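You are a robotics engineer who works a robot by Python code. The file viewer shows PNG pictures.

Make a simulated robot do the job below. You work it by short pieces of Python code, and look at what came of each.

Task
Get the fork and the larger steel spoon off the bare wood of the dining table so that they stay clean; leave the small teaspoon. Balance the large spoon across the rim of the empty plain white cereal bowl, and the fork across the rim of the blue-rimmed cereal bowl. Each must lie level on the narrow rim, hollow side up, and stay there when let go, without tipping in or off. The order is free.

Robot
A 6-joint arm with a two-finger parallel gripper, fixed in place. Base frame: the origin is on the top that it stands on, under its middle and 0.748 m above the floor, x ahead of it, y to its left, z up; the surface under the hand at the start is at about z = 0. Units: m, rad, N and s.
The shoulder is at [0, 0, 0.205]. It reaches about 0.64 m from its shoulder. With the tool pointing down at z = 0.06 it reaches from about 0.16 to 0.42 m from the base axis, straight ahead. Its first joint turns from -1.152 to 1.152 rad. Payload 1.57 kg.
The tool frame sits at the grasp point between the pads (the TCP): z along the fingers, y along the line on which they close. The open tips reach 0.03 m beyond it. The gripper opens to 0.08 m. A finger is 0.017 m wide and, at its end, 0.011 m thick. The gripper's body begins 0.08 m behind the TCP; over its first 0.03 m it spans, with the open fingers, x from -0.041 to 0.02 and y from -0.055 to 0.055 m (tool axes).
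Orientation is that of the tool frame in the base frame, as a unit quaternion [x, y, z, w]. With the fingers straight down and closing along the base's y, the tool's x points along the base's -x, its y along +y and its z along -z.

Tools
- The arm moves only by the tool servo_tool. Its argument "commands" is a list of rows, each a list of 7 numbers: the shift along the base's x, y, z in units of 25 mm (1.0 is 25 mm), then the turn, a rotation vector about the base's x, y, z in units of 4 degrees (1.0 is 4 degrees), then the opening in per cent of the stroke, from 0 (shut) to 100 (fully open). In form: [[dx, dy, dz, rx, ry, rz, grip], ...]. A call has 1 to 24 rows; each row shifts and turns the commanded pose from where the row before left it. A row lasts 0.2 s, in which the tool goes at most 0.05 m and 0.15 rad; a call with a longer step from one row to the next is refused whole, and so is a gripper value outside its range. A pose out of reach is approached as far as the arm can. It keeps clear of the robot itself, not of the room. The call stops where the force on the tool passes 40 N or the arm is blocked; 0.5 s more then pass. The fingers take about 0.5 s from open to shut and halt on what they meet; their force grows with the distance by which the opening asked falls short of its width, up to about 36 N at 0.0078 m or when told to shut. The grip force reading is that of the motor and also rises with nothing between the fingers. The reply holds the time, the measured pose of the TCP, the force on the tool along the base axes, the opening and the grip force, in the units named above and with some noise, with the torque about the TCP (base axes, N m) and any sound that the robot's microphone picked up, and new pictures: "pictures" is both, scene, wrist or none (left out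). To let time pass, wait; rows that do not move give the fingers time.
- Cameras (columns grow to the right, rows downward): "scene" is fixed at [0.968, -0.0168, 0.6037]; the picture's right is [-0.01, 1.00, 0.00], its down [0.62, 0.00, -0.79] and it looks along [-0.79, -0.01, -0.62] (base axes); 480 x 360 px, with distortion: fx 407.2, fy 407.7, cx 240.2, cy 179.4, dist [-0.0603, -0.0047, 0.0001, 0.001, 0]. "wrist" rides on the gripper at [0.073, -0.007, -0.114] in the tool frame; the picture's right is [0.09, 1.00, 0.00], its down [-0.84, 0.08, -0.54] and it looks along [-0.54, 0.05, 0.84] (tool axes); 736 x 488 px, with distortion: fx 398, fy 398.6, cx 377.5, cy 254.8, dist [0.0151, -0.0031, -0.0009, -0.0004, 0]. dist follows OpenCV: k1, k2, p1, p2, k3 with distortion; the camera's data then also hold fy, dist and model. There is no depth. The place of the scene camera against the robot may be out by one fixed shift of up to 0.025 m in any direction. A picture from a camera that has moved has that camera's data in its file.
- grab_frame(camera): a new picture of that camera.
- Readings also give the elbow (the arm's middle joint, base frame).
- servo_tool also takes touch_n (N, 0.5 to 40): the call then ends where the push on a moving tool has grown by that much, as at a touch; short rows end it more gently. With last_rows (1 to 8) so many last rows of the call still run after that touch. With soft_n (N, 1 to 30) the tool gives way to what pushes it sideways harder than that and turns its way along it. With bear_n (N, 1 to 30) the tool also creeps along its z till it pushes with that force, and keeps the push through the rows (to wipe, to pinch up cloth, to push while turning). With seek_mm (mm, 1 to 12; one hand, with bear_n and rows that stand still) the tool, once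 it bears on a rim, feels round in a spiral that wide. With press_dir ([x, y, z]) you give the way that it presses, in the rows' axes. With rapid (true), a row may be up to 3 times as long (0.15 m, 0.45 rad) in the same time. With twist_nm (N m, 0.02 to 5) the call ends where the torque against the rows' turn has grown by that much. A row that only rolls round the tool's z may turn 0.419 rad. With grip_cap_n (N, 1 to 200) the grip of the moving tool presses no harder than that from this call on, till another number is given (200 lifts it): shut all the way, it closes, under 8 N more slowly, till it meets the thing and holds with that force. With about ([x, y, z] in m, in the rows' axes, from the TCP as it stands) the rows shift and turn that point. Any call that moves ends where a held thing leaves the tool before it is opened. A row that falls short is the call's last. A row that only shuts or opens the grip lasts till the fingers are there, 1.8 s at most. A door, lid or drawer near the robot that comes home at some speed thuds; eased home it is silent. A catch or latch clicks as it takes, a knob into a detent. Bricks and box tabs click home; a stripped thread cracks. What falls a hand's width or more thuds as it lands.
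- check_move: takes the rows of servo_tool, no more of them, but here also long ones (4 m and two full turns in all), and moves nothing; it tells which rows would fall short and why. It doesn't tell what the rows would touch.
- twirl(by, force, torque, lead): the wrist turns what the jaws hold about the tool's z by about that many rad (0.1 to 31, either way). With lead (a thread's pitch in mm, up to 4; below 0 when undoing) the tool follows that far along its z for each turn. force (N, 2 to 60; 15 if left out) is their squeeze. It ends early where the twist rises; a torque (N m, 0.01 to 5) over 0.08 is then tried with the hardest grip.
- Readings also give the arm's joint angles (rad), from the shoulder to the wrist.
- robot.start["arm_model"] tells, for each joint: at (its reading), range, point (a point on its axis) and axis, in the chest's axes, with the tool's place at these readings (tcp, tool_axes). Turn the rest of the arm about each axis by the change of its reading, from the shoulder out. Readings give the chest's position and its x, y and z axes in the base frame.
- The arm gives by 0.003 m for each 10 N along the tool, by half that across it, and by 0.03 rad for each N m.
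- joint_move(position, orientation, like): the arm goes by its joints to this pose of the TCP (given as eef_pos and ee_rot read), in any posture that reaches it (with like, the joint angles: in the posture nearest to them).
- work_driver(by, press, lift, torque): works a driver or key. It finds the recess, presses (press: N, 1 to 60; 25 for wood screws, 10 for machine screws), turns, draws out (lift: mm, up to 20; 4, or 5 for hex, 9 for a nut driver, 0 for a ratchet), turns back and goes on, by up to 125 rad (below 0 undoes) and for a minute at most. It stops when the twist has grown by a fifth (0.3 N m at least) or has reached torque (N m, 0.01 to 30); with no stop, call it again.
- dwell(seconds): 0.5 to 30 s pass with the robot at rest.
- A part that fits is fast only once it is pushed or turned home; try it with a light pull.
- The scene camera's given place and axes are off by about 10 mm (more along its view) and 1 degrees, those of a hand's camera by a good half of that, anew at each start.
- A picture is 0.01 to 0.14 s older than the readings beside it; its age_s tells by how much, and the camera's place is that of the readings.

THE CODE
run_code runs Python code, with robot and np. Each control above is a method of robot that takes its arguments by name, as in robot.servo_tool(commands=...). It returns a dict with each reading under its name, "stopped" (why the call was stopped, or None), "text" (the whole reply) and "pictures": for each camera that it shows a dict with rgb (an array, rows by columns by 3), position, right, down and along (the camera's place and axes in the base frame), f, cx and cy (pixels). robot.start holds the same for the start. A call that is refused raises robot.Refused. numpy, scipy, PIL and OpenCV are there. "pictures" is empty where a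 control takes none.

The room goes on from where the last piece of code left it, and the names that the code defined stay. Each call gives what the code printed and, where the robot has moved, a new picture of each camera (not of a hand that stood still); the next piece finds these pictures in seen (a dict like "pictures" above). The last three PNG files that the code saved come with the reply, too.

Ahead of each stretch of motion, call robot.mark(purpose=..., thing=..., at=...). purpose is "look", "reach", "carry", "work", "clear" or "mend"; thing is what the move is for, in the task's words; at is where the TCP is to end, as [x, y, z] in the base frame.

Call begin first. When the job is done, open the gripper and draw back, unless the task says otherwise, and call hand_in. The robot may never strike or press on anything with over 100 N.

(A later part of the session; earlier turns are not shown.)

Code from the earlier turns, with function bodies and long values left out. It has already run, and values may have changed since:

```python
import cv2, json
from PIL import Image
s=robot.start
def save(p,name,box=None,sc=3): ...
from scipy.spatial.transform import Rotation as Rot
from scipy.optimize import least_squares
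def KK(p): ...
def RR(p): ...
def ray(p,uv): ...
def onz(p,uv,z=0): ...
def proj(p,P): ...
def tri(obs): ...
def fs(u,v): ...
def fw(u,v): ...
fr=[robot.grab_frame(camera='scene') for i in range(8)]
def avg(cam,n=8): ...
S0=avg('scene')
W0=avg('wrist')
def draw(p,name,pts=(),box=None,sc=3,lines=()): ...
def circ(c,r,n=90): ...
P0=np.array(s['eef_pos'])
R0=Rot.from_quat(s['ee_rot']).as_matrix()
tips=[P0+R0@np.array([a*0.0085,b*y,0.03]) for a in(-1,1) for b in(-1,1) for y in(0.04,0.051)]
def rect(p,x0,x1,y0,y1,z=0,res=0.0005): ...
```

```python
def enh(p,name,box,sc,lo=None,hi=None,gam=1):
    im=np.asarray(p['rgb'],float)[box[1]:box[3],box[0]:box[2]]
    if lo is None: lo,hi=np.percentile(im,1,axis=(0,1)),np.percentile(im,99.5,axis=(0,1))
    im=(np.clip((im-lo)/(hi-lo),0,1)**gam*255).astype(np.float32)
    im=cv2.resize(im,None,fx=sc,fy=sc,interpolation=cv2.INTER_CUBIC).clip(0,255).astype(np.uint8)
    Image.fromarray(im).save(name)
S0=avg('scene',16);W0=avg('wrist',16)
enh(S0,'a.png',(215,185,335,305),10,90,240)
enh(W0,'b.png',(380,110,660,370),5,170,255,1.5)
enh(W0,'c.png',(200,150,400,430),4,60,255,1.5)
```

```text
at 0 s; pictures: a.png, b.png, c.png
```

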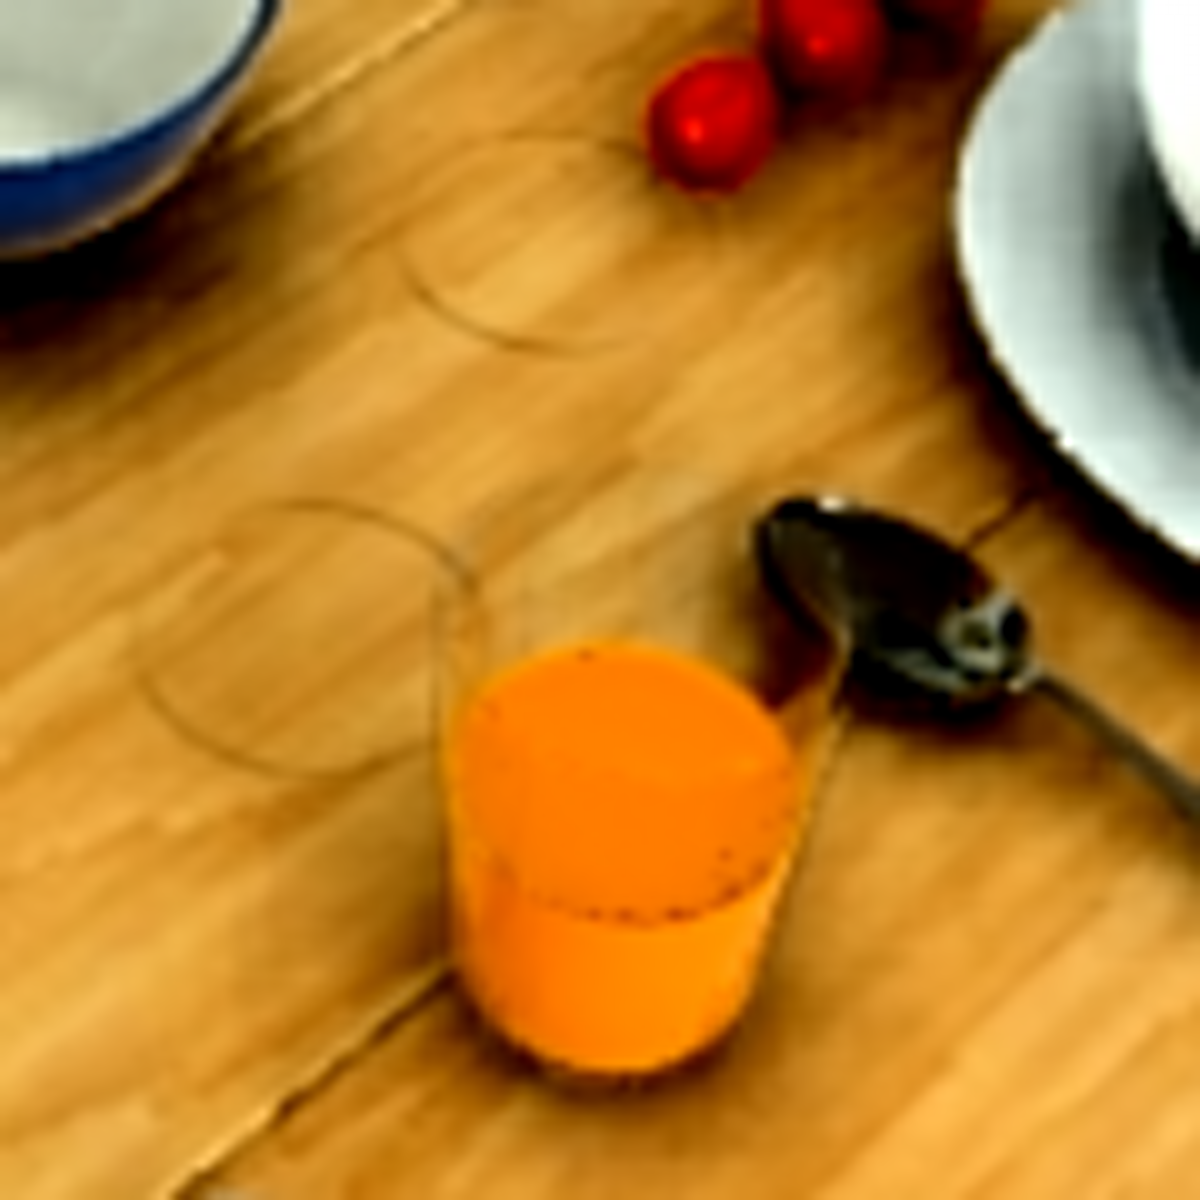

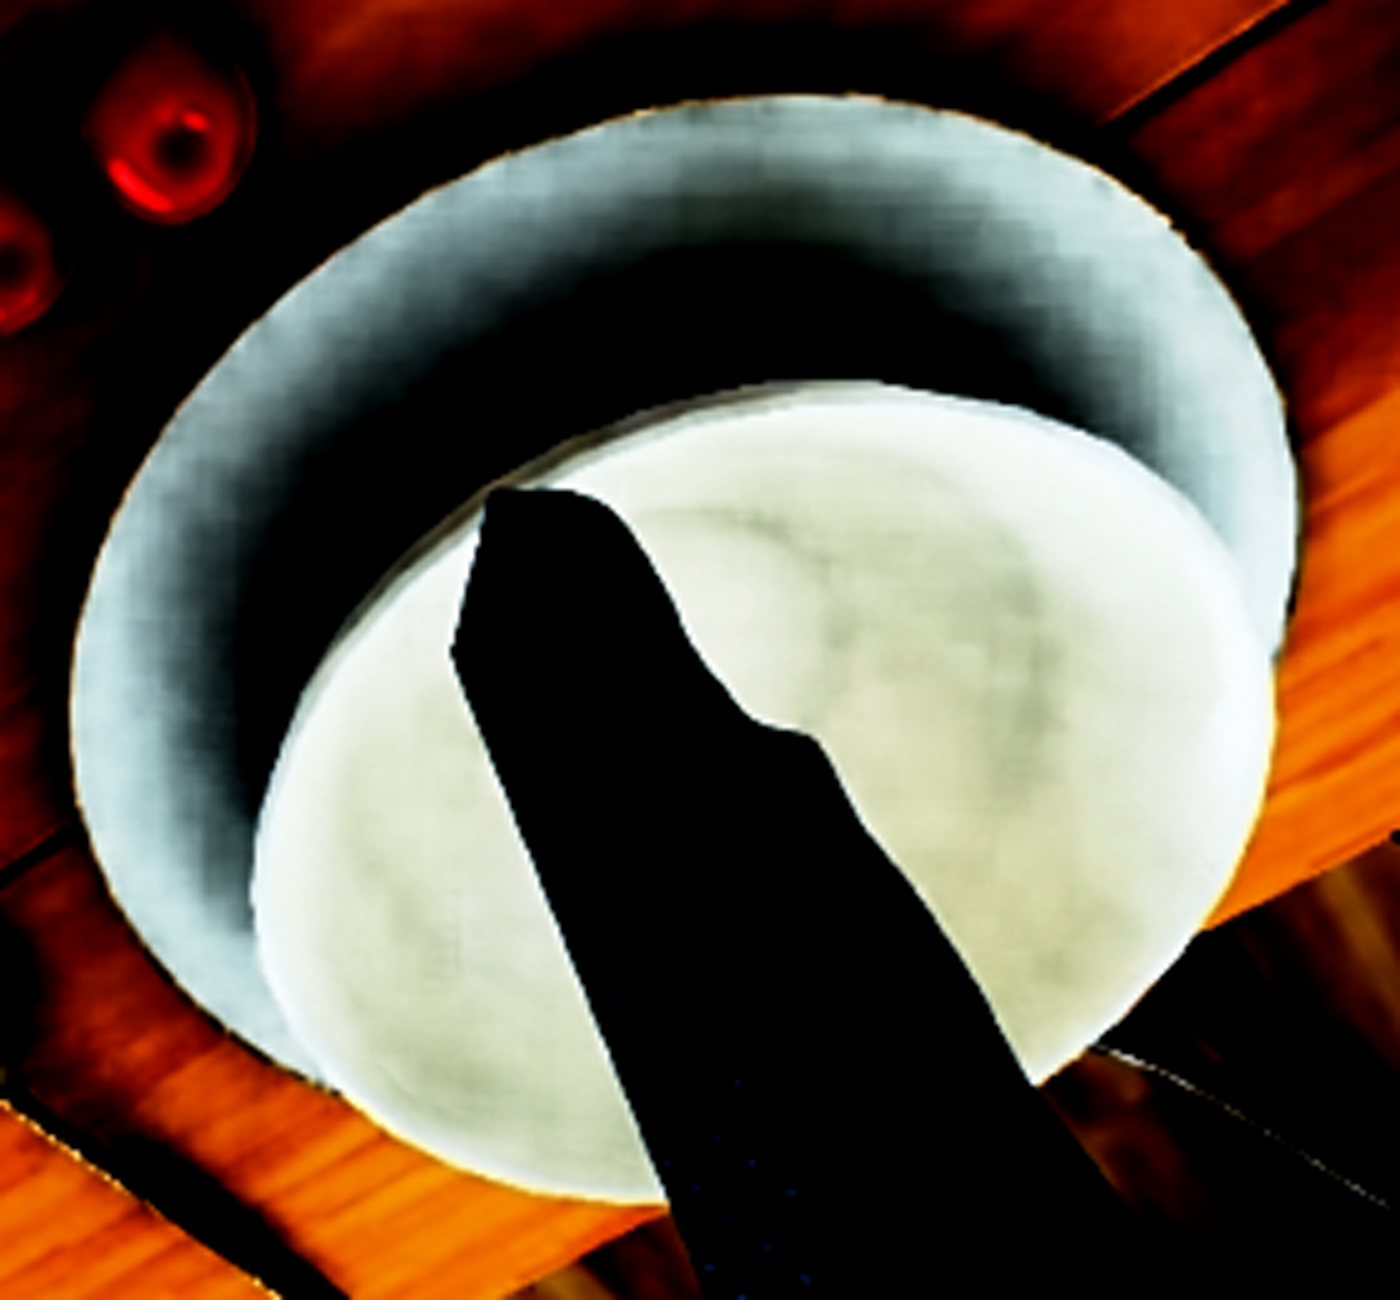

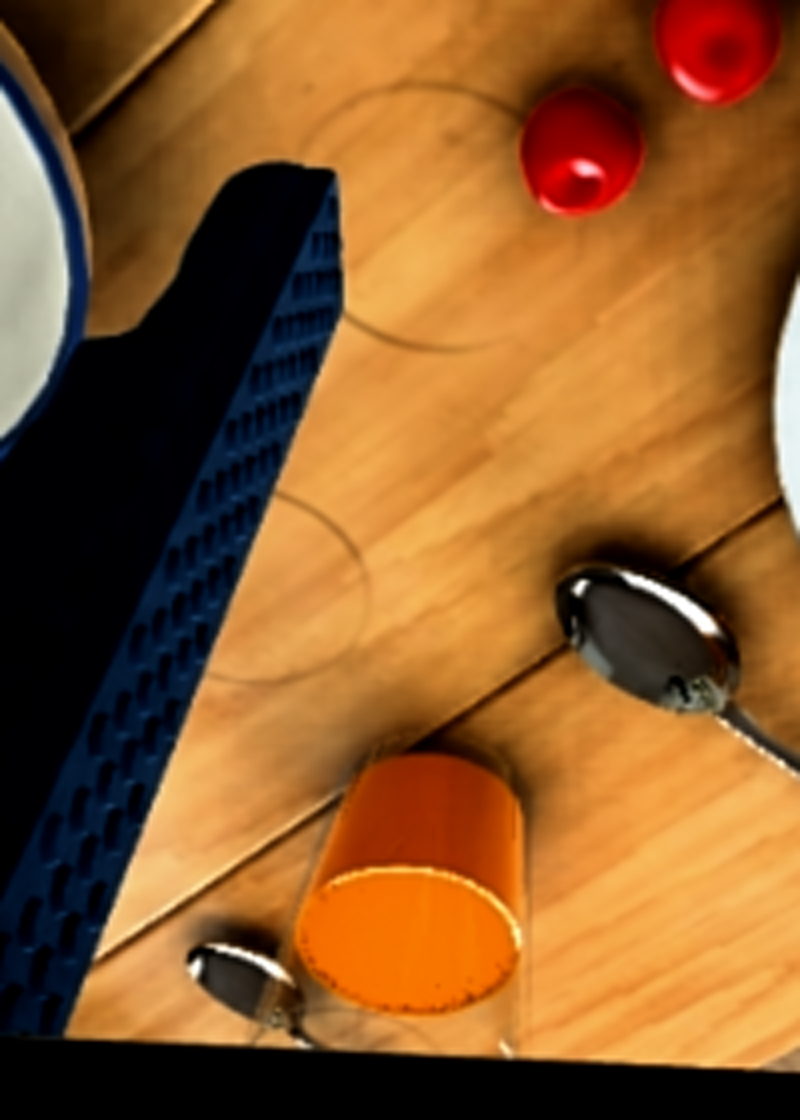

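```python
def cv(pts,o=(0,0),sc=1): return (np.array(pts,float).reshape(-1,2)+.5)/sc-.5+np.array(o)
# nominal mount
Mp=R0.T@(np.array(W0['position'])-P0); MR=R0.T@RR(W0); print(Mp,MR)
V={'S0':S0,'W0':W0}
OBS=[];FE={}
def addf(n,kind,init,z=None): FE[n]=dict(kind=kind,x=np.array(init,float),z=z)
def ob(v,n,uv,sig=0.6): OBS.append((v,n,np.array(uv,float).reshape(-1,2),sig))
CAL={'S':np.zeros(6),'W':np.zeros(6)};VD={}
def toolpose(p):
    R=RR(p)@MR.T; return np.array(p['position'])-R@Mp,R
def fix(p,cal=None,vd=None):
    cal=cal or CAL;q=dict(p)
    if p['rgb'].shape[1]==480:
        d=cal['S'];R=Rot.from_rotvec(d[3:]).as_matrix()@RR(p);q['position']=np.array(p['position'])+d[:3]
    else:
        d=cal['W'];Pt,Rt=toolpose(p)
        if vd is not None: Pt=Pt+vd[:3];Rt=Rot.from_rotvec(vd[3:]).as_matrix()@Rt
        R=Rt@Rot.from_rotvec(d[3:]).as_matrix()@MR;q['position']=Pt+Rt@(Mp+d[:3]);q['Pt']=Pt;q['Rt']=Rt
    q['right'],q['down'],q['along']=R.T
    return q
def curve_res(q,uv,Pn,T):
    a=proj(q,Pn).reshape(-1,2);b=proj(q,Pn+T*1e-4).reshape(-1,2);t=b-a;t/=np.linalg.norm(t,axis=1)[:,None]
    return (uv-a)[:,0]*t[:,1]-(uv-a)[:,1]*t[:,0]
def fres(q,f,x,uv):
    k=f['kind']
    if k=='pt': return (proj(q,x)-uv).ravel()
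    if k=='tool': return (proj(q,q['Pt']+q['Rt']@x)-uv).ravel()
    if k=='circ':
        X=onz(q,uv,x[2]).reshape(-1,3);d=X-x[:3];d/=np.linalg.norm(d,axis=1)[:,None]
        return curve_res(q,uv,x[:3]+d*x[3],np.c_[-d[:,1],d[:,0],0*d[:,0]])
    if k=='line':
        n=np.array([np.cos(x[0]),np.sin(x[0]),0]);X=onz(q,uv,x[2]).reshape(-1,3)
        return curve_res(q,uv,X-np.outer(X@n-x[1],n),np.array([-n[1],n[0],0]))
def BA(verbose=True):
    names=list(FE);vs=[v for v in V if v[0]=='W']
    x0=np.concatenate([CAL['S'],CAL['W']]+[VD.get(v,np.zeros(6)) for v in vs]+[FE[n]['x'] for n in names])
    def unp(x):
        cal={'S':x[:6],'W':x[6:12]};i=12;vd={};fx={}
        for v in vs: vd[v]=x[i:i+6];i+=6
        for n in names: L=len(FE[n]['x']);fx[n]=x[i:i+L];i+=L
        return cal,vd,fx
    def F(x,det=False):
        cal,vd,fx=unp(x);Q={v:fix(V[v],cal,vd.get(v)) for v in V}
        r=[cal['S']/np.array([.02]*3+[.015]*3),cal['W']/np.array([.005]*3+[.009]*3)]+[vd[v]/np.array([.0003]*3+[.001]*3) for v in vs]
        for n in names:
            f=FE[n]
            if f['z'] is not None: r.append([(fx[n][2]-f['z'][0])/f['z'][1]])
            if 'prior' in f: r.append((fx[n]-f['prior'][0])/f['prior'][1])
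        for v,n,uv,sig in OBS:
            e=fres(Q[v],FE[n],fx[n],uv);r.append(e/sig)
            if det and np.abs(e).max()>1.2: print('  ',v,n,np.round(e,1) if len(e)<14 else ('rms',e.std().round(2),'max',np.abs(e).max().round(1)))
        return np.concatenate(r)
    sol=least_squares(F,x0,loss='soft_l1',f_scale=2,x_scale=0.01,max_nfev=25)
    cal,vd,fx=unp(sol.x);CAL.update(cal);VD.update(vd)
    for n in names: FE[n]['x']=fx[n]
    sd=unp(np.sqrt(np.diag(np.linalg.pinv(sol.jac.T@sol.jac))))
    if verbose:
        F(sol.x,True);print('cost',sol.cost,len(sol.fun))
        for k in 'SW': print(k,CAL[k],sd[0][k])
        for n in names:
            if n[0]!='_': print(n,fx[n],sd[2][n])
def C(v): return fix(V[v],CAL,VD.get(v))
def known(n,kind,x,sg): addf(n,kind,x);FE[n]['prior']=(np.array(x,float),np.array(sg))
known('fl','pt',P0+[.0075,-.0455,-.03],[.0012]*3);ob('S0','fl',cv([643,901],(200,0),8))
known('fr','pt',P0+[.0075,.0455,-.03],[.0012]*3);ob('S0','fr',cv([1004,910],(200,0),8))
known('sh','pt',[0,0,.205],[.002]*3);ob('S0','sh',cv([378,436],(200,0),8),1.5)
known('base','circ',[0,0,0,.074],[.0005,.0005,.0005,.01]);ob('S0','base',cv([(148,1000),(190,1055),(260,1085),(360,1098),(430,1092)],(200,0),8))
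known('baset','circ',[0,0,0.04,.074],[.0005,.0005,.02,.01]);ob('S0','baset',cv([(146,880),(180,935),(260,972),(360,983),(430,977),(568,890),(540,840),(170,835)],(200,0),8))
for n,x,uv in [('a',(.0075,-.04,.03),(333,130)),('b',(-.0075,-.04,.03),(344,266)),('c',(.0075,.04,.03),(1115,193)),('d',(-.0075,.04,.03),(1083,323))]:
    known('tip'+n,'tool',x,[.001,.001,.001]);ob('W0','tip'+n,cv(uv,(200,160),4))
for n,a,b in [('t1',(252,261),(690,376)),('t2',(329,198),(758,316)),('t3',(402,149),(826,267))]:
    addf(n,'pt',[.3,.1,.013]);ob('S0',n,cv(a,(250,160),7));ob('W0',n,cv(b,sc=2))
for n,a,b in [('sptail',(877,955),(1034,843)),('spneck',(478,648),(492,458)),('sptip',(292,532),(165,195))]:
    addf(n,'pt',[.5,.1,.013]);ob('S0',n,cv(a,(250,160),7),.8);ob('W0',n,cv(b,(320,270),8),1)
addf('st1','circ',[.34,.06,0,.033],(0,.0003));ob('S0','st1',cv([(480,143),(550,135),(620,146),(415,280),(470,328),(550,350),(610,347)],(215,185),10));ob('W0','st1',cv([(330,115),(370,92),(420,84),(480,95),(515,113),(355,322),(400,345),(450,350)],(200,150),4))
addf('st2','circ',[.45,.01,0,.033],(0,.0003));ob('S0','st2',cv([(260,507),(320,502),(400,525),(150,695),(210,752),(300,775),(380,763)],(215,185),10));ob('W0','st2',cv([(285,494),(330,520),(362,565),(367,615),(330,662),(270,683),(220,678)],(200,150),4))
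addf('seam1','line',[.83,.22,0],(0,.0005));ob('W0','seam1',cv([(815,3),(750,60),(620,185),(520,283),(445,362),(235,558),(100,685)],sc=2));ob('S0','seam1',cv([(180,938),(380,805),(560,682),(790,543)],sc=3),1.0)
addf('seam2','line',[.83,.38,0],(0,.0005));ob('W0','seam2',cv([(1465,95),(1200,272),(785,555),(745,580),(675,628),(610,670),(540,717),(455,774)],sc=2));ob('S0','seam2',cv([(1020,503),(975,540),(430,985),(290,1103),(190,1190)],(215,185),10))
addf('edge','line',[.83,.54,0],(-0.001,.002));ob('W0','edge',cv([(800,827),(920,765),(1020,710),(1250,580),(1440,490)],sc=2),1.5);ob('S0','edge',cv([(1035,1072),(1160,860),(1300,740),(1430,588)],sc=3),30)
addf('blue','circ',[.32,-.06,.06,.065]);ob('W0','blue',cv([(58,330),(85,262),(185,225),(280,247),(370,303),(425,380),(440,440),(400,523),(310,554),(220,535),(130,478),(75,405)],sc=2),1);ob('S0','blue',cv([(532,547),(560,502),(630,484),(700,501),(729,543),(700,586),(630,606),(560,589)],sc=3))
addf('white','circ',[.37,.25,.06,.08]);ob('W0','white',cv([(253,890),(285,1020),(400,1138),(520,1188),(640,1203),(1060,1072),(1200,935),(1275,720),(1235,570),(1100,437),(950,397),(290,745)],(380,110),5));ob('S0','white',cv([(553,210),(600,118),(680,73),(780,59),(900,80),(1020,140),(1110,225),(1146,305),(1080,395),(920,443),(760,418),(640,345)],(250,160),7))
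addf('plate','circ',[.37,.25,.02,.11]);ob('W0','plate',cv([(70,710),(110,530),(250,325),(500,157),(810,94),(1100,172),(1250,330),(1297,500),(110,900),(230,1030)],(380,110),5));ob('S0','plate',cv([(424,320),(470,205),(495,485),(640,597),(900,661),(1100,615),(1199,460),(1180,365)],(250,160),7))
addf('juice','circ',[.53,.06,.05,.03]);ob('W0','juice',cv([(299,930),(330,882),(400,866),(480,886),(521,945),(490,995),(420,1014),(340,992)],(200,150),4));ob('S0','juice',cv([(457,760),(500,675),(610,640),(730,680),(797,775),(760,880),(640,920),(520,885)],(215,185),10))
import time;t=time.time();BA();print(time.time()-t)
```

```text
[ 0.0737 -0.0067 -0.1138] [[ 0.0925 -0.8351 -0.5423]
 [ 0.9957  0.0759  0.0531]
 [-0.0032 -0.5449  0.8385]]
   S0 sh [-0.4 -1.8]
   S0 t2 [-1.3  0.1]
   W0 t2 [-3.2  0. ]
   W0 t3 [ 0.  -1.5]
   S0 sptail [-19.6  -9.3]
   W0 sptail [-27.2   0.7]
   S0 sptip [-0.8  2.7]
   W0 seam1 [-1.8  0.5  0.9  0.4 -2.1 -0.3  0.1]
   S0 seam1 [0.4 1.9 4.2 2. ]
   W0 edge [ 1.1 -0.6 -0.5  1.6 -4.1]
   S0 edge [ -3.5   7.   -5.9 -10.2]
   W0 white [-0.1 -0.8 -0.6 -0.4  0.1  0.4  0.  -0.   0.2 -1.3 -0.1  1.6]
   S0 white [ 0.4  1.   0.1 -0.4 -0.   0.9  1.  -0.5  1.2  0.1 -0.5  0.5]
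cost 197.03245531380938 243
S [ 0.0133  0.0084 -0.0188  0.0187 -0.0122  0.0071] [0.0041 0.0039 0.0042 0.0039 0.0043 0.0043]
W [ 0.0021 -0.0017 -0.0031  0.0063  0.0035 -0.0037] [0.001  0.001  0.0014 0.0037 0.004  0.0053]
fl [0.2639 0.0687 0.1866] [0.0012 0.001  0.0013]
fr [0.2638 0.1593 0.1865] [0.0012 0.001  0.0013]
sh [0.0004 0.0003 0.2039] [0.002  0.0018 0.002 ]
base [-0.0001 -0.0001  0.0002  0.0718] [0.0005 0.0005 0.0005 0.0018]
baset [-0.     -0.0003  0.0438  0.071 ] [0.0005 0.0005 0.0017 0.0009]
tipa [ 0.0074 -0.04    0.0299] [0.0007 0.0006 0.0009]
tipb [-0.0079 -0.0394  0.0299] [0.0007 0.0006 0.0009]
tipc [0.0079 0.0392 0.0304] [0.0007 0.0007 0.0009]
tipd [-0.0074  0.0394  0.0303] [0.0007 0.0007 0.0009]
t1 [0.3207 0.0899 0.0112] [0.0012 0.001  0.0014]
t2 [0.2911 0.1142 0.0122] [0.0012 0.0019 0.0015]
t3 [0.2665 0.1417 0.0136] [0.0013 0.0009 0.0017]
sptail [0.552  0.1939 0.0117] [0.015  0.0431 0.0128]
spneck [0.4774 0.138  0.0136] [0.0021 0.0018 0.0015]
sptip [0.4397 0.0916 0.0095] [0.0031 0.0017 0.0034]
st1 [0.3466 0.0568 0.0001 0.0338] [0.0012 0.0012 0.0003 0.0003]
st2 [0.4586 0.005  0.0001 0.0343] [0.0017 0.0017 0.0003 0.0004]
seam1 [0.794  0.2154 0.0005] [0.0054 0.0011 0.0006]
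seam2 [ 0.7983  0.3954 -0.0006] [0.0051 0.0013 0.0005]
edge [0.8314 0.5645 0.0023] [0.0117 0.0046 0.0029]
blue [ 0.3295 -0.0702  0.0601  0.0672] [0.0013 0.0013 0.0008 0.0004]
white [0.3657 0.2512 0.0641 0.0828] [0.0014 0.0013 0.0009 0.0005]
plate [0.3666 0.2511 0.0146 0.1125] [0.0015 0.0013 0.001  0.0006]
juice [0.5344 0.0581 0.0511 0.0296] [0.002  0.0018 0.0007 0.0003]
5.636295795440674
at 0 s; pictures: none, as the robot has not moved
```

```python
OBS=[o for o in OBS if o[1]!='edge' and not(o[0]=='S0' and o[1]=='seam1')];FE.pop('edge')
FE['sptail']['x']=np.array([.555,.225,.01])
BA(False);BA()
print('fork',onz(C('S0'),cv([(158,130),(235,285),(372,545)],(70,140),8),0.01))
print('mug',onz(C('S0'),cv([(160,720),(370,548),(574,670),(330,838)],(70,140),8),0.075),onz(C('S0'),cv([(400,985)],(70,140),8),0.0), onz(C('S0'),cv([(470,508)],(70,140),8),0.065))
print('jug',onz(C('S0'),cv([(770,380),(818,358),(867,385),(818,408)],sc=3),0.11),onz(C('S0'),cv([(812,510)],sc=3),0.0))
print('empty glass',onz(C('S0'),cv([(600,447),(570,430),(632,430)],sc=3),0.0))
g=FE['juice']['x']
L=[circ((g[0],g[1],z),.0315+(z-.05)*.08) for z in(.085,.1)]
draw(C('S0'),'a.png',[],(235,215,325,305),12,L)
enh(S0,'b.png',(235,215,325,305),12,np.array([170,130,60]),np.array([230,200,150]))
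im=S0['rgb'][215:305,235:325];d=im[...,2]/im[...,0];save(np.clip((d-.4)/.3,0,1)*255,'c.png',sc=12)
```

```text
S0 sh [-0.6 -1.5]
   W0 seam1 [-1.5  0.7  1.1  0.6 -1.9 -0.2  0.2]
   S0 white [ 0.3  1.2  0.4 -0.2  0.1  0.9  0.9 -0.6  1.4  0.3 -0.4  0.5]
cost 40.3340955791156 229
S [ 0.014   0.004  -0.0102  0.0252 -0.0187  0.0048] [0.004  0.0039 0.0042 0.0044 0.0044 0.0042]
W [ 0.0033 -0.003  -0.0053 -0.0059  0.0029  0.001 ] [0.001  0.0009 0.0014 0.0036 0.004  0.0051]
fl [0.2635 0.0689 0.1876] [0.0012 0.001  0.001 ]
fr [0.2633 0.1598 0.1878] [0.0011 0.001  0.001 ]
sh [0.0004 0.0004 0.2041] [0.002  0.0018 0.0019]
base [-0.     -0.0001  0.0001  0.071 ] [0.0005 0.0005 0.0005 0.0018]
baset [-0.      0.0001  0.0442  0.0711] [0.0005 0.0005 0.0017 0.0009]
tipa [ 0.0078 -0.0403  0.0301] [0.0007 0.0006 0.0009]
tipb [-0.0077 -0.0397  0.0299] [0.0007 0.0006 0.0009]
tipc [0.0078 0.0402 0.0301] [0.0007 0.0007 0.0009]
tipd [-0.0078  0.0402  0.0298] [0.0007 0.0007 0.0009]
t1 [0.3203 0.0919 0.0119] [0.0012 0.001  0.0014]
t2 [0.2904 0.119  0.013 ] [0.0011 0.0009 0.0015]
t3 [0.2672 0.1443 0.015 ] [0.0011 0.0009 0.0016]
sptail [0.563  0.2318 0.0016] [0.0025 0.0021 0.0016]
spneck [0.4777 0.1396 0.0152] [0.0021 0.0017 0.0015]
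sptip [0.4365 0.0933 0.0146] [0.0019 0.0016 0.0015]
st1 [0.3461 0.0585 0.0002 0.034 ] [0.0011 0.0011 0.0003 0.0003]
st2 [0.4583 0.006  0.     0.0344] [0.0016 0.0016 0.0003 0.0004]
seam1 [ 0.789   0.2171 -0.    ] [0.0052 0.0011 0.0005]
seam2 [ 0.7885  0.3996 -0.0006] [0.0049 0.0014 0.0005]
blue [ 0.328  -0.0694  0.0593  0.0672] [0.0013 0.0013 0.0008 0.0004]
white [0.3663 0.2534 0.067  0.0833] [0.0014 0.0012 0.0009 0.0005]
plate [0.3671 0.2538 0.017  0.1132] [0.0015 0.0012 0.001  0.0006]
juice [0.5343 0.0586 0.052  0.0297] [0.002  0.0017 0.0007 0.0003]
fork [[ 0.1867 -0.3754  0.01  ]
 [ 0.2606 -0.3305  0.01  ]
 [ 0.3667 -0.2644  0.01  ]]
mug [[ 0.4927 -0.2691  0.075 ]
 [ 0.4363 -0.2366  0.075 ]
 [ 0.4736 -0.1816  0.075 ]
 [ 0.525  -0.2232  0.075 ]] [ 0.5028 -0.2261  0.    ] [ 0.4109 -0.2204  0.065 ]
jug [[0.1944 0.0265 0.11  ]
 [0.1602 0.0643 0.11  ]
 [0.1976 0.0992 0.11  ]
 [0.2312 0.0608 0.11  ]] [0.2099 0.0652 0.    ]
empty glass [[ 0.1303 -0.111   0.    ]
 [ 0.1059 -0.1391  0.    ]
 [ 0.1034 -0.0857  0.    ]]
at 0 s; pictures: a.png, b.png, c.png
```

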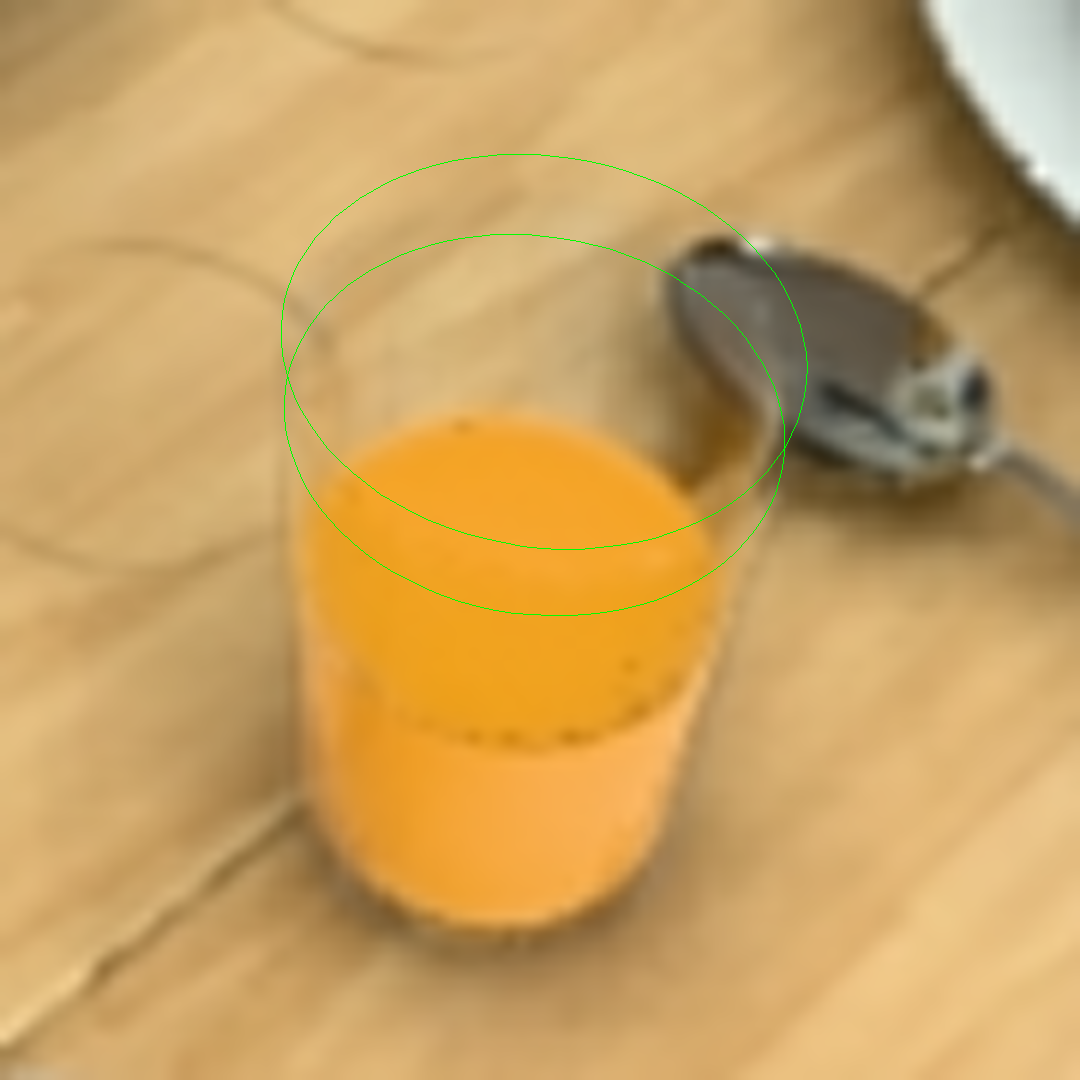

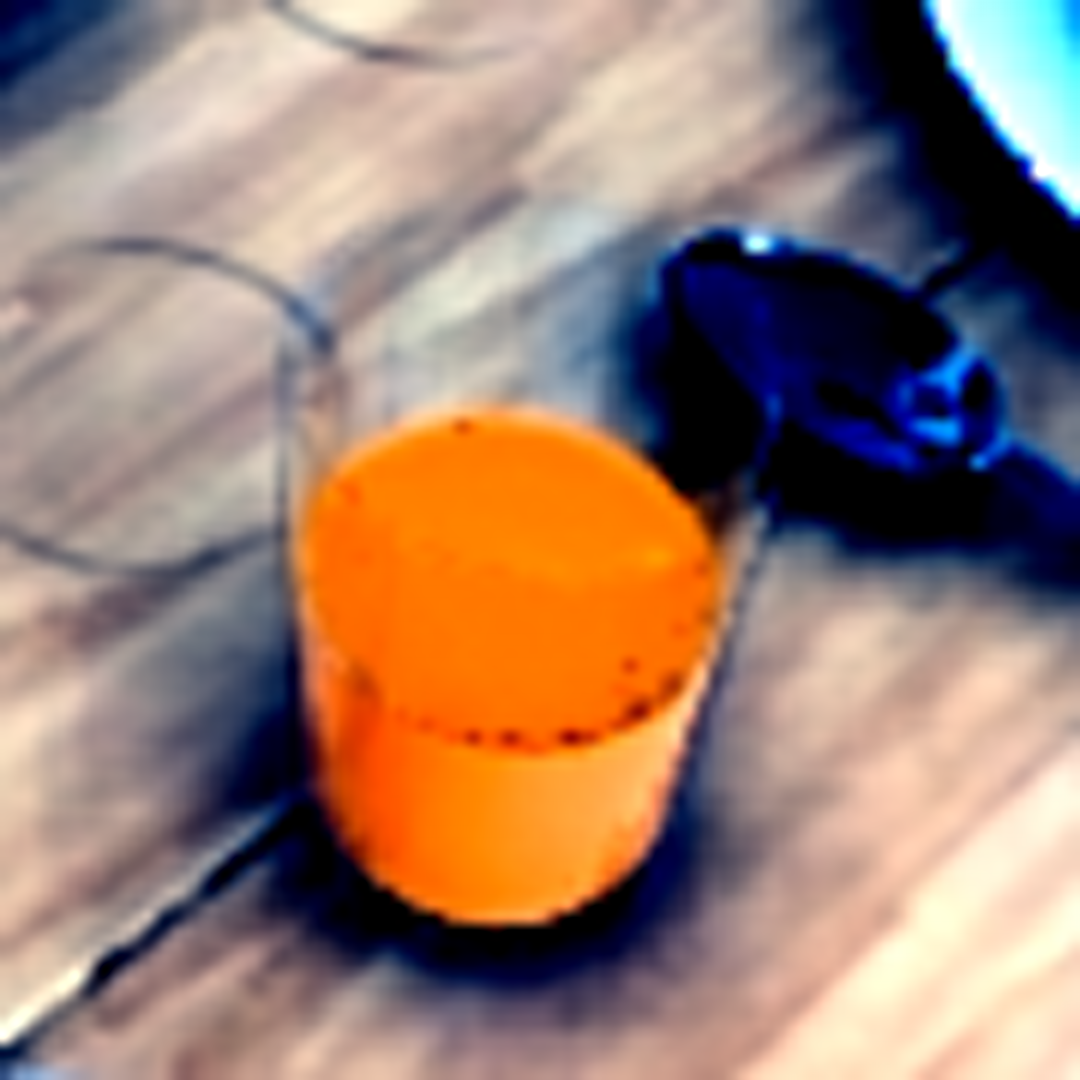

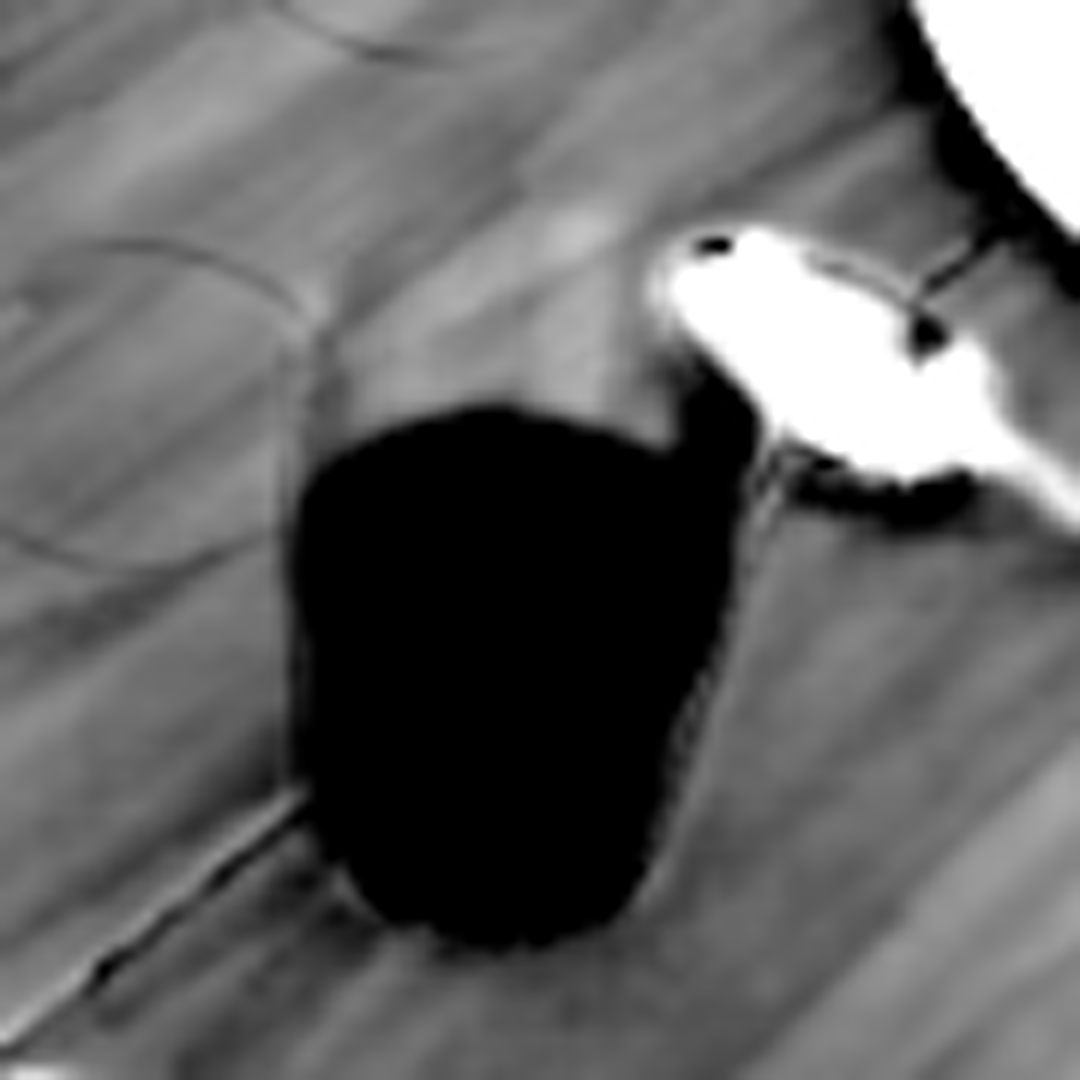

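```python
Rdown=np.diag([-1.,1,-1])
def ori(yaw,tilt,roll=0):
    # yaw: heading (deg) toward which the fingers lean
    return (Rot.from_euler('z',yaw,degrees=True)*Rot.from_euler('x',roll,degrees=True)*Rot.from_euler('y',-tilt,degrees=True)).as_matrix()@Rdown
CMD=dict(P=P0.copy(),R=R0.copy(),g=100.)
def rows_from(poses,start=None):
    st=start or CMD;P,R=st['P'],st['R'];rows=[]
    for p,r,g in poses:
        rows.append([*((p-P)/.025),*(Rot.from_matrix(r@R.T).as_rotvec(degrees=True)/4),float(g)]);P,R=p,r
    return [[float(x) for x in r] for r in rows]
def chk(poses): return robot.check_move(commands=rows_from(poses))['text']
tip=FE['sptip']['x'];tail=FE['sptail']['x'];u=(tail-tip)*[1,1,0];print(np.linalg.norm(u));u/=np.linalg.norm(u);yaw=np.degrees(np.arctan2(u[1],u[0]));print(yaw)
for tl in (20,24,27,30,33,36):
    R=ori(yaw,tl);G=tip*[1,1,0]+u*.088+[0,0,.001+.0085*np.sin(np.radians(tl))]
    P=G-R[:,2]*.03
    print(tl,P,chk([(P+[0,0,.05]-u*.02,R,40),(P,R,40)]))
```

```text
0.1875485722324504
47.598459621862794
20 [0.4889 0.1507 0.0321] would fall short: row 1, 2 (row 1: the arm is stretched; short by 0.032 m and 0.105 rad; no clear posture reaches the last pose from here; it does with the tool turned by [0.017, -0.262, -0.07] rad about the base axes)
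24 [0.4876 0.1493 0.0319] would fall short: row 1, 2 (row 1: the arm is stretched; short by 0.007 m and 0.017 rad; no clear posture reaches the last pose from here; it does with the tool turned by [0.192, -0.175, 0.0] rad about the base axes)
27 [0.4867 0.1482 0.0316] would fall short: row 2 (row 2: the arm is stretched; short by 0.015 m and 0.0 rad; no clear posture reaches the last pose from here; it does with the tool turned by [-0.157, -0.175, -0.122] rad about the base axes)
30 [0.4857 0.1472 0.0312] every row is in reach
33 [0.4848 0.1462 0.0308] every row is in reach
36 [0.484  0.1452 0.0303] every row is in reach
at 0 s; pictures: scene, wrist
```

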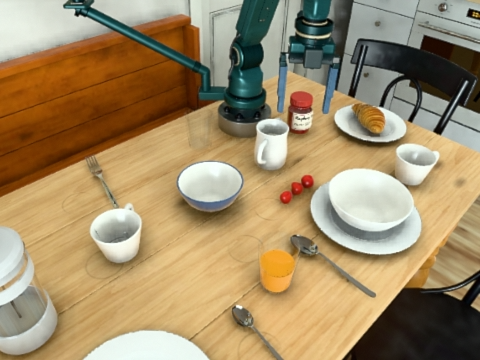

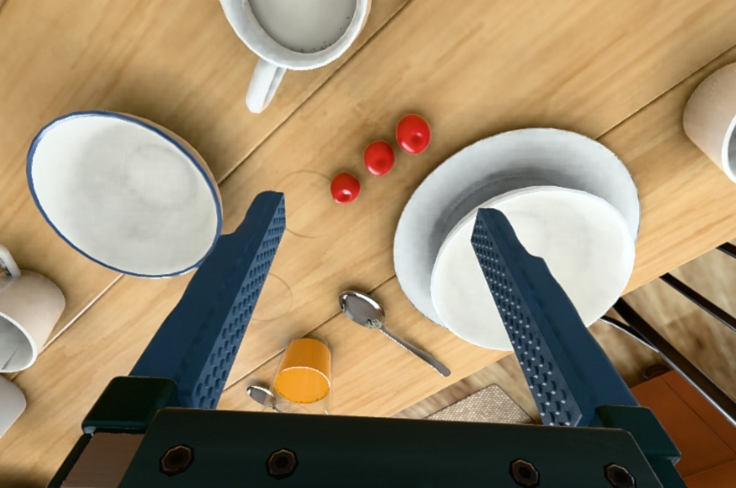

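```python
def path(P,R,g,n,via=(),ease=True,start=None,rspan=(0,1)):
    st=start or CMD;cp=[st['P']]+[np.array(v,float) for v in via]+[np.array(P,float)]
    rv=Rot.from_matrix(R@st['R'].T).as_rotvec();out=[]
    for i in range(1,n+1):
        t=i/n;s_=(0.5-0.5*np.cos(np.pi*t))*0.75+0.25*t if ease else t
        b=list(cp)
        while len(b)>1: b=[(1-s_)*x+s_*y for x,y in zip(b[:-1],b[1:])]
        sr=np.clip((s_-rspan[0])/(rspan[1]-rspan[0]),0,1)
        out.append((b[0],Rot.from_rotvec(rv*sr).as_matrix()@st['R'],st['g']+(g-st['g'])*s_))
    return out
def go(poses,**kw):
    global LAST
    r=robot.servo_tool(commands=rows_from(poses),**kw);LAST=r
    CMD.update(P=poses[-1][0].copy(),R=poses[-1][1].copy(),g=poses[-1][2])
    print(r['text']);print('err',np.array(r['eef_pos'])-CMD['P'],Rot.from_matrix(Rot.from_quat(r['ee_rot']).as_matrix()@CMD['R'].T).as_rotvec())
    return r
TL=32;Rs=ori(yaw,TL)
G=tip*[1,1,0]+u*.088+[0,0,.0055];Pg=G-Rs[:,2]*.03
Pmid=Pg-u*.055+[0,0,.115]+np.array([-u[1],u[0],0])*.012
pp=path(Pmid,ori(40,22),55,9,via=[(0.38,0.11,0.205)])
print(Pmid,chk(pp))
if 'every row' in chk(pp):
    robot.mark(purpose='reach',thing='large steel spoon',at=Pg.tolist())
    r=go(pp)
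    V['W1']=avg('wrist');V['S1']=avg('scene')
    save(V['W1'],'a.png',sc=2);save(V['S1'],'b.png',sc=3)
```

```text
[0.4392 0.114  0.1459] every row is in reach
time_s: 2.5
eef_pos: [0.4398, 0.1132, 0.1478]
ee_rot: [-0.338, 0.921, 0.067, 0.18]
contact_force: [-0.1, -0.4, -0.7]
torque: [0.01, 0.01, 0.02]
opening: 0.043
grip_force: 0.2
joint angles: [-0.265, 0.864, 0.0, 0.74, 0.173, 1.19, -0.473]
elbow: [0.1816, 0.0472, 0.336]
joints allow a turn about the tool's z of: [3.491, -2.443]
chest position: [0.0001, 0.0004, 0.2049]
chest axes: [[1.0, 0.0, 0.0], [0.0, 1.0, 0.0], [0.0, 0.0, 1.0]]
err [ 0.0006 -0.0008  0.0019] [ 0.0031 -0.0009  0.0057]
at 3 s; pictures: scene, wrist, a.png, b.png
```

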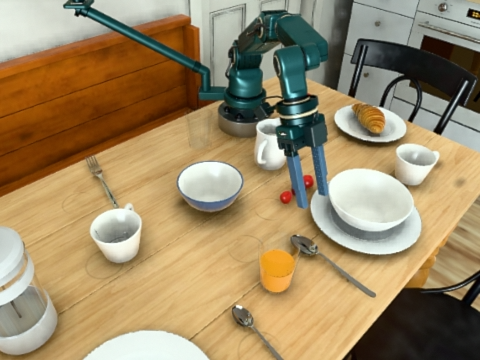

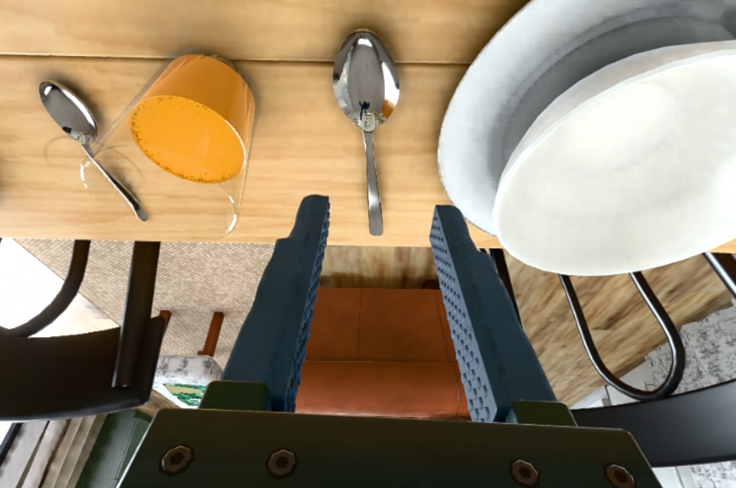

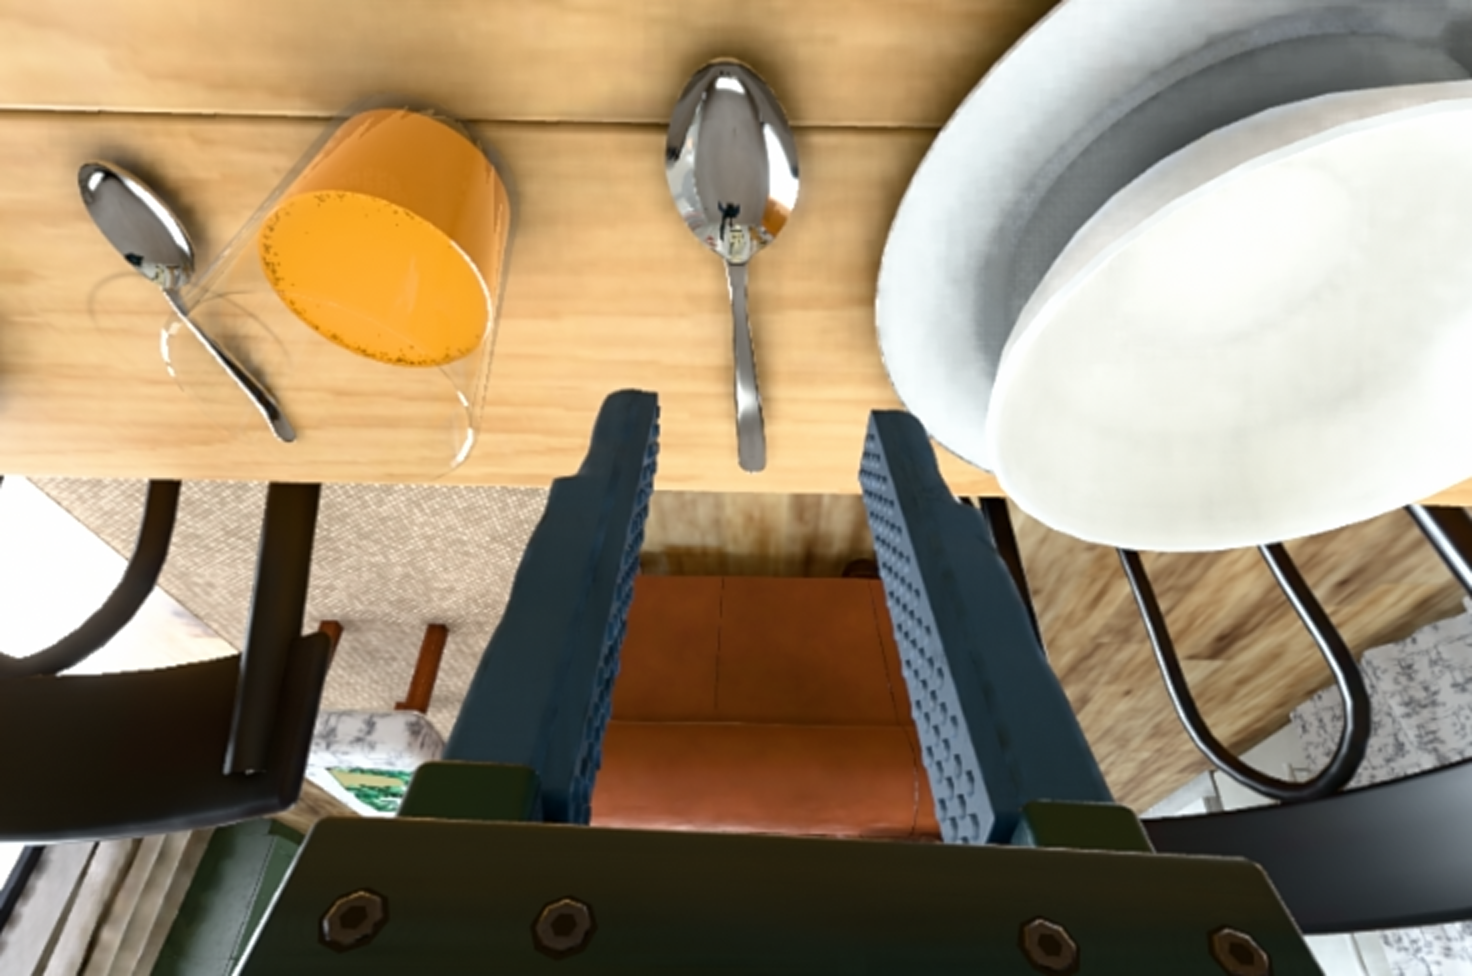

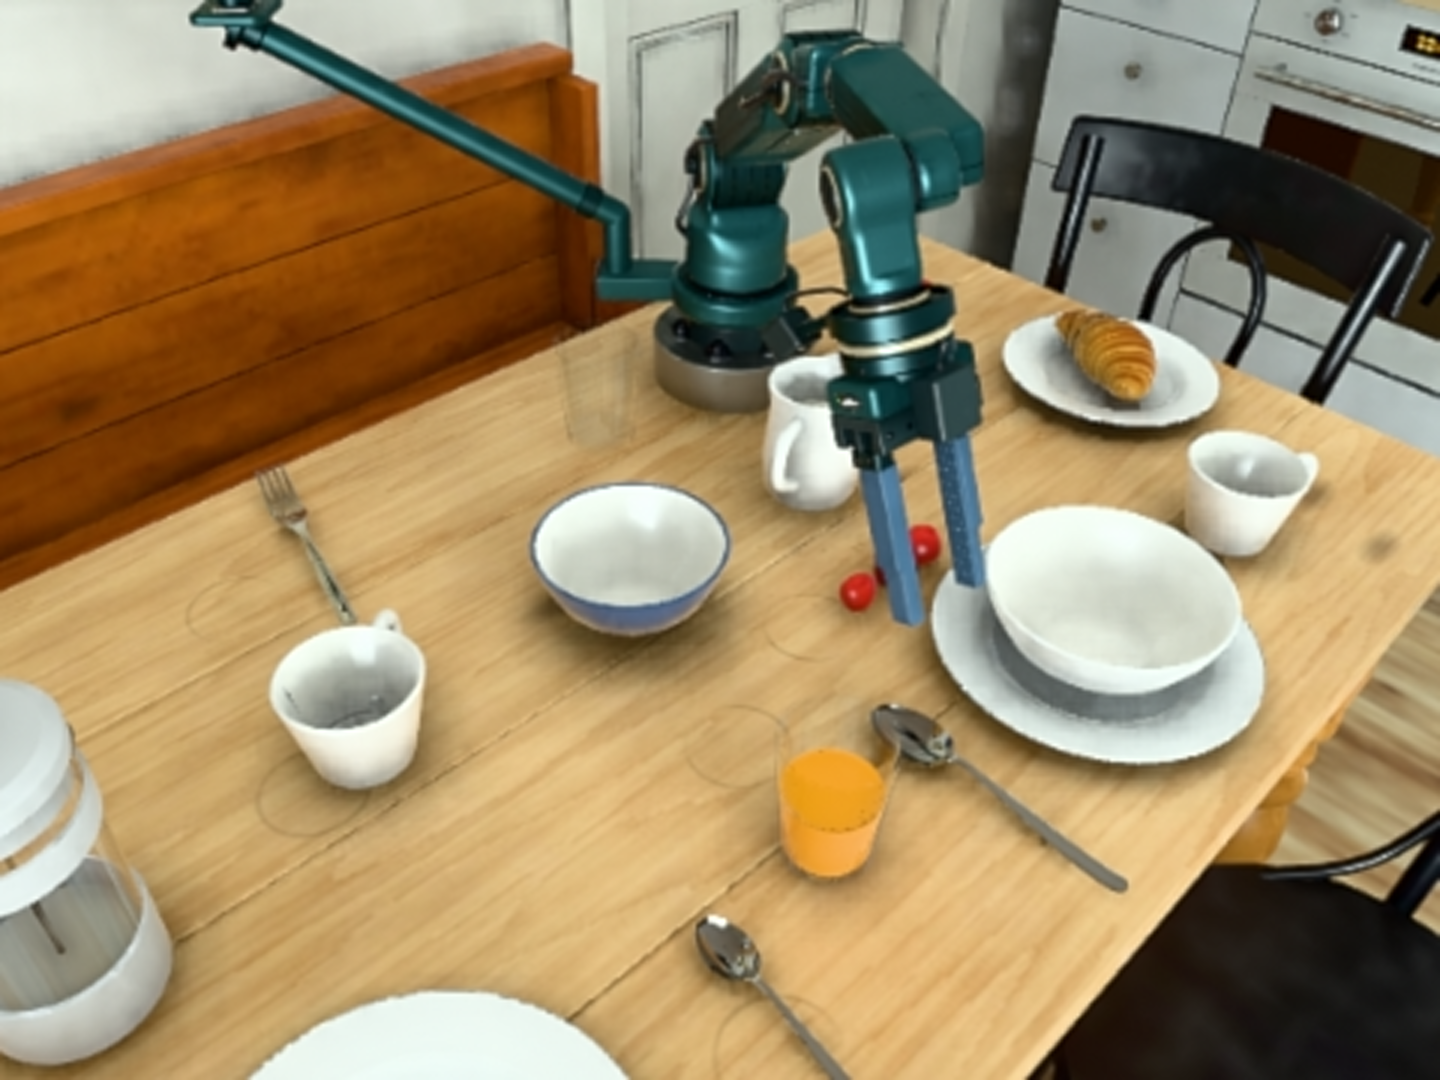

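```python
ob('W1','sptip',cv([725,58],sc=2),1);ob('W1','spneck',cv([737,262],sc=2),1);ob('W1','sptail',cv([753,471],sc=2),.7)
ob('W1','seam2',cv([(10,108),(200,113),(320,117),(520,121),(650,124),(830,126),(930,128)],sc=2))
ob('W1','plate',cv([(1055,3),(980,80),(920,170),(876,310),(893,385),(950,450)],sc=2),1.5)
ob('W1','juice',cv([(260,250),(280,205),(335,190),(420,218),(480,280),(492,320),(465,357),(415,366),(340,344),(280,295)],sc=2),1)
addf('tsptip','pt',[.59,-.01,.01]);ob('W1','tsptip',cv([85,164],sc=2),1.5);ob('S0','tsptip',cv([703,917],sc=3),1);ob('W0','tsptip',cv([189,953],(200,150),4),1)
Pt,Rt=toolpose(V['W1'])
tips=[Pt+Rt@np.array([a*0.0078,b*y,0.03]) for a in(-1,1) for b in(-1,1) for y in(0.0215,0.0315)]
BA()
q=C('W1');draw(q,'a.png',[FE[n]['x'] for n in('sptip','spneck','sptail')]+tips,None,2,[circ(FE[n]['x'],FE[n]['x'][3]) for n in('white','plate','juice')]+[circ((g[0],g[1],.092),.034)])
draw(C('S1'),'b.png',tips,(250,90,350,220),8)
save(V['W1'],'c.png',(320,20,420,250),6)
```

```text
S0 sh [-0.7 -1.3]
   W0 seam1 [-1.5  0.7  1.1  0.6 -1.9 -0.2  0.2]
   S0 white [ 0.3  1.2  0.4 -0.2  0.1  0.9  0.9 -0.5  1.5  0.3 -0.4  0.5]
   W1 plate [-1.8 -0.6  1.  -0.4 -0.  -0.1]
   W1 juice [-0.   0.3 -0.3  0.5  1.3 -0.6 -0.5 -0.1  0.3  0.2]
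cost 45.50911433141362 270
S [ 0.0163  0.0025 -0.0083  0.0246 -0.0189  0.0028] [0.0026 0.0031 0.0038 0.0038 0.0042 0.0028]
W [ 0.0038 -0.0029 -0.0056 -0.0062  0.0006  0.0025] [0.0007 0.0008 0.0011 0.0028 0.0024 0.003 ]
fl [0.2634 0.0689 0.1877] [0.0011 0.0009 0.001 ]
fr [0.2633 0.16   0.1878] [0.0011 0.0009 0.001 ]
sh [0.0003 0.0005 0.2042] [0.002  0.0018 0.0019]
base [-0.0001 -0.0001  0.0001  0.071 ] [0.0005 0.0005 0.0005 0.0018]
baset [-0.      0.0001  0.0445  0.0712] [0.0005 0.0005 0.0017 0.0008]
tipa [ 0.0078 -0.0404  0.0301] [0.0006 0.0006 0.0009]
tipb [-0.0078 -0.0398  0.0299] [0.0007 0.0006 0.0009]
tipc [0.0077 0.0403 0.03  ] [0.0006 0.0006 0.0009]
tipd [-0.0079  0.0403  0.0297] [0.0007 0.0006 0.0009]
t1 [0.3209 0.0917 0.0118] [0.001  0.0008 0.0014]
t2 [0.291  0.1189 0.0129] [0.0009 0.0007 0.0015]
t3 [0.2678 0.1443 0.0148] [0.0009 0.0007 0.0016]
sptail [0.5649 0.2315 0.0017] [0.0012 0.0012 0.0012]
spneck [0.4792 0.1391 0.0151] [0.0011 0.001  0.0013]
sptip [0.4366 0.0933 0.0148] [0.0011 0.0009 0.0015]
st1 [0.3468 0.0582 0.0001 0.0341] [0.0008 0.0009 0.0003 0.0003]
st2 [0.4593 0.0053 0.     0.0346] [0.001  0.0011 0.0003 0.0004]
seam1 [ 0.7873  0.2175 -0.    ] [0.0033 0.0009 0.0005]
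seam2 [ 0.7869  0.4005 -0.0006] [0.0036 0.0008 0.0005]
blue [ 0.3283 -0.07    0.0593  0.0674] [0.0011 0.001  0.0008 0.0003]
white [0.3674 0.2537 0.0669 0.0836] [0.0007 0.0006 0.0008 0.0003]
plate [0.3683 0.2539 0.0167 0.1136] [0.0006 0.0006 0.0009 0.0003]
juice [0.5358 0.058  0.0523 0.0298] [0.0011 0.001  0.0006 0.0002]
tsptip [ 0.5957 -0.0161  0.0127] [0.0018 0.0014 0.0013]
at 3 s; pictures: a.png, b.png, c.png
```

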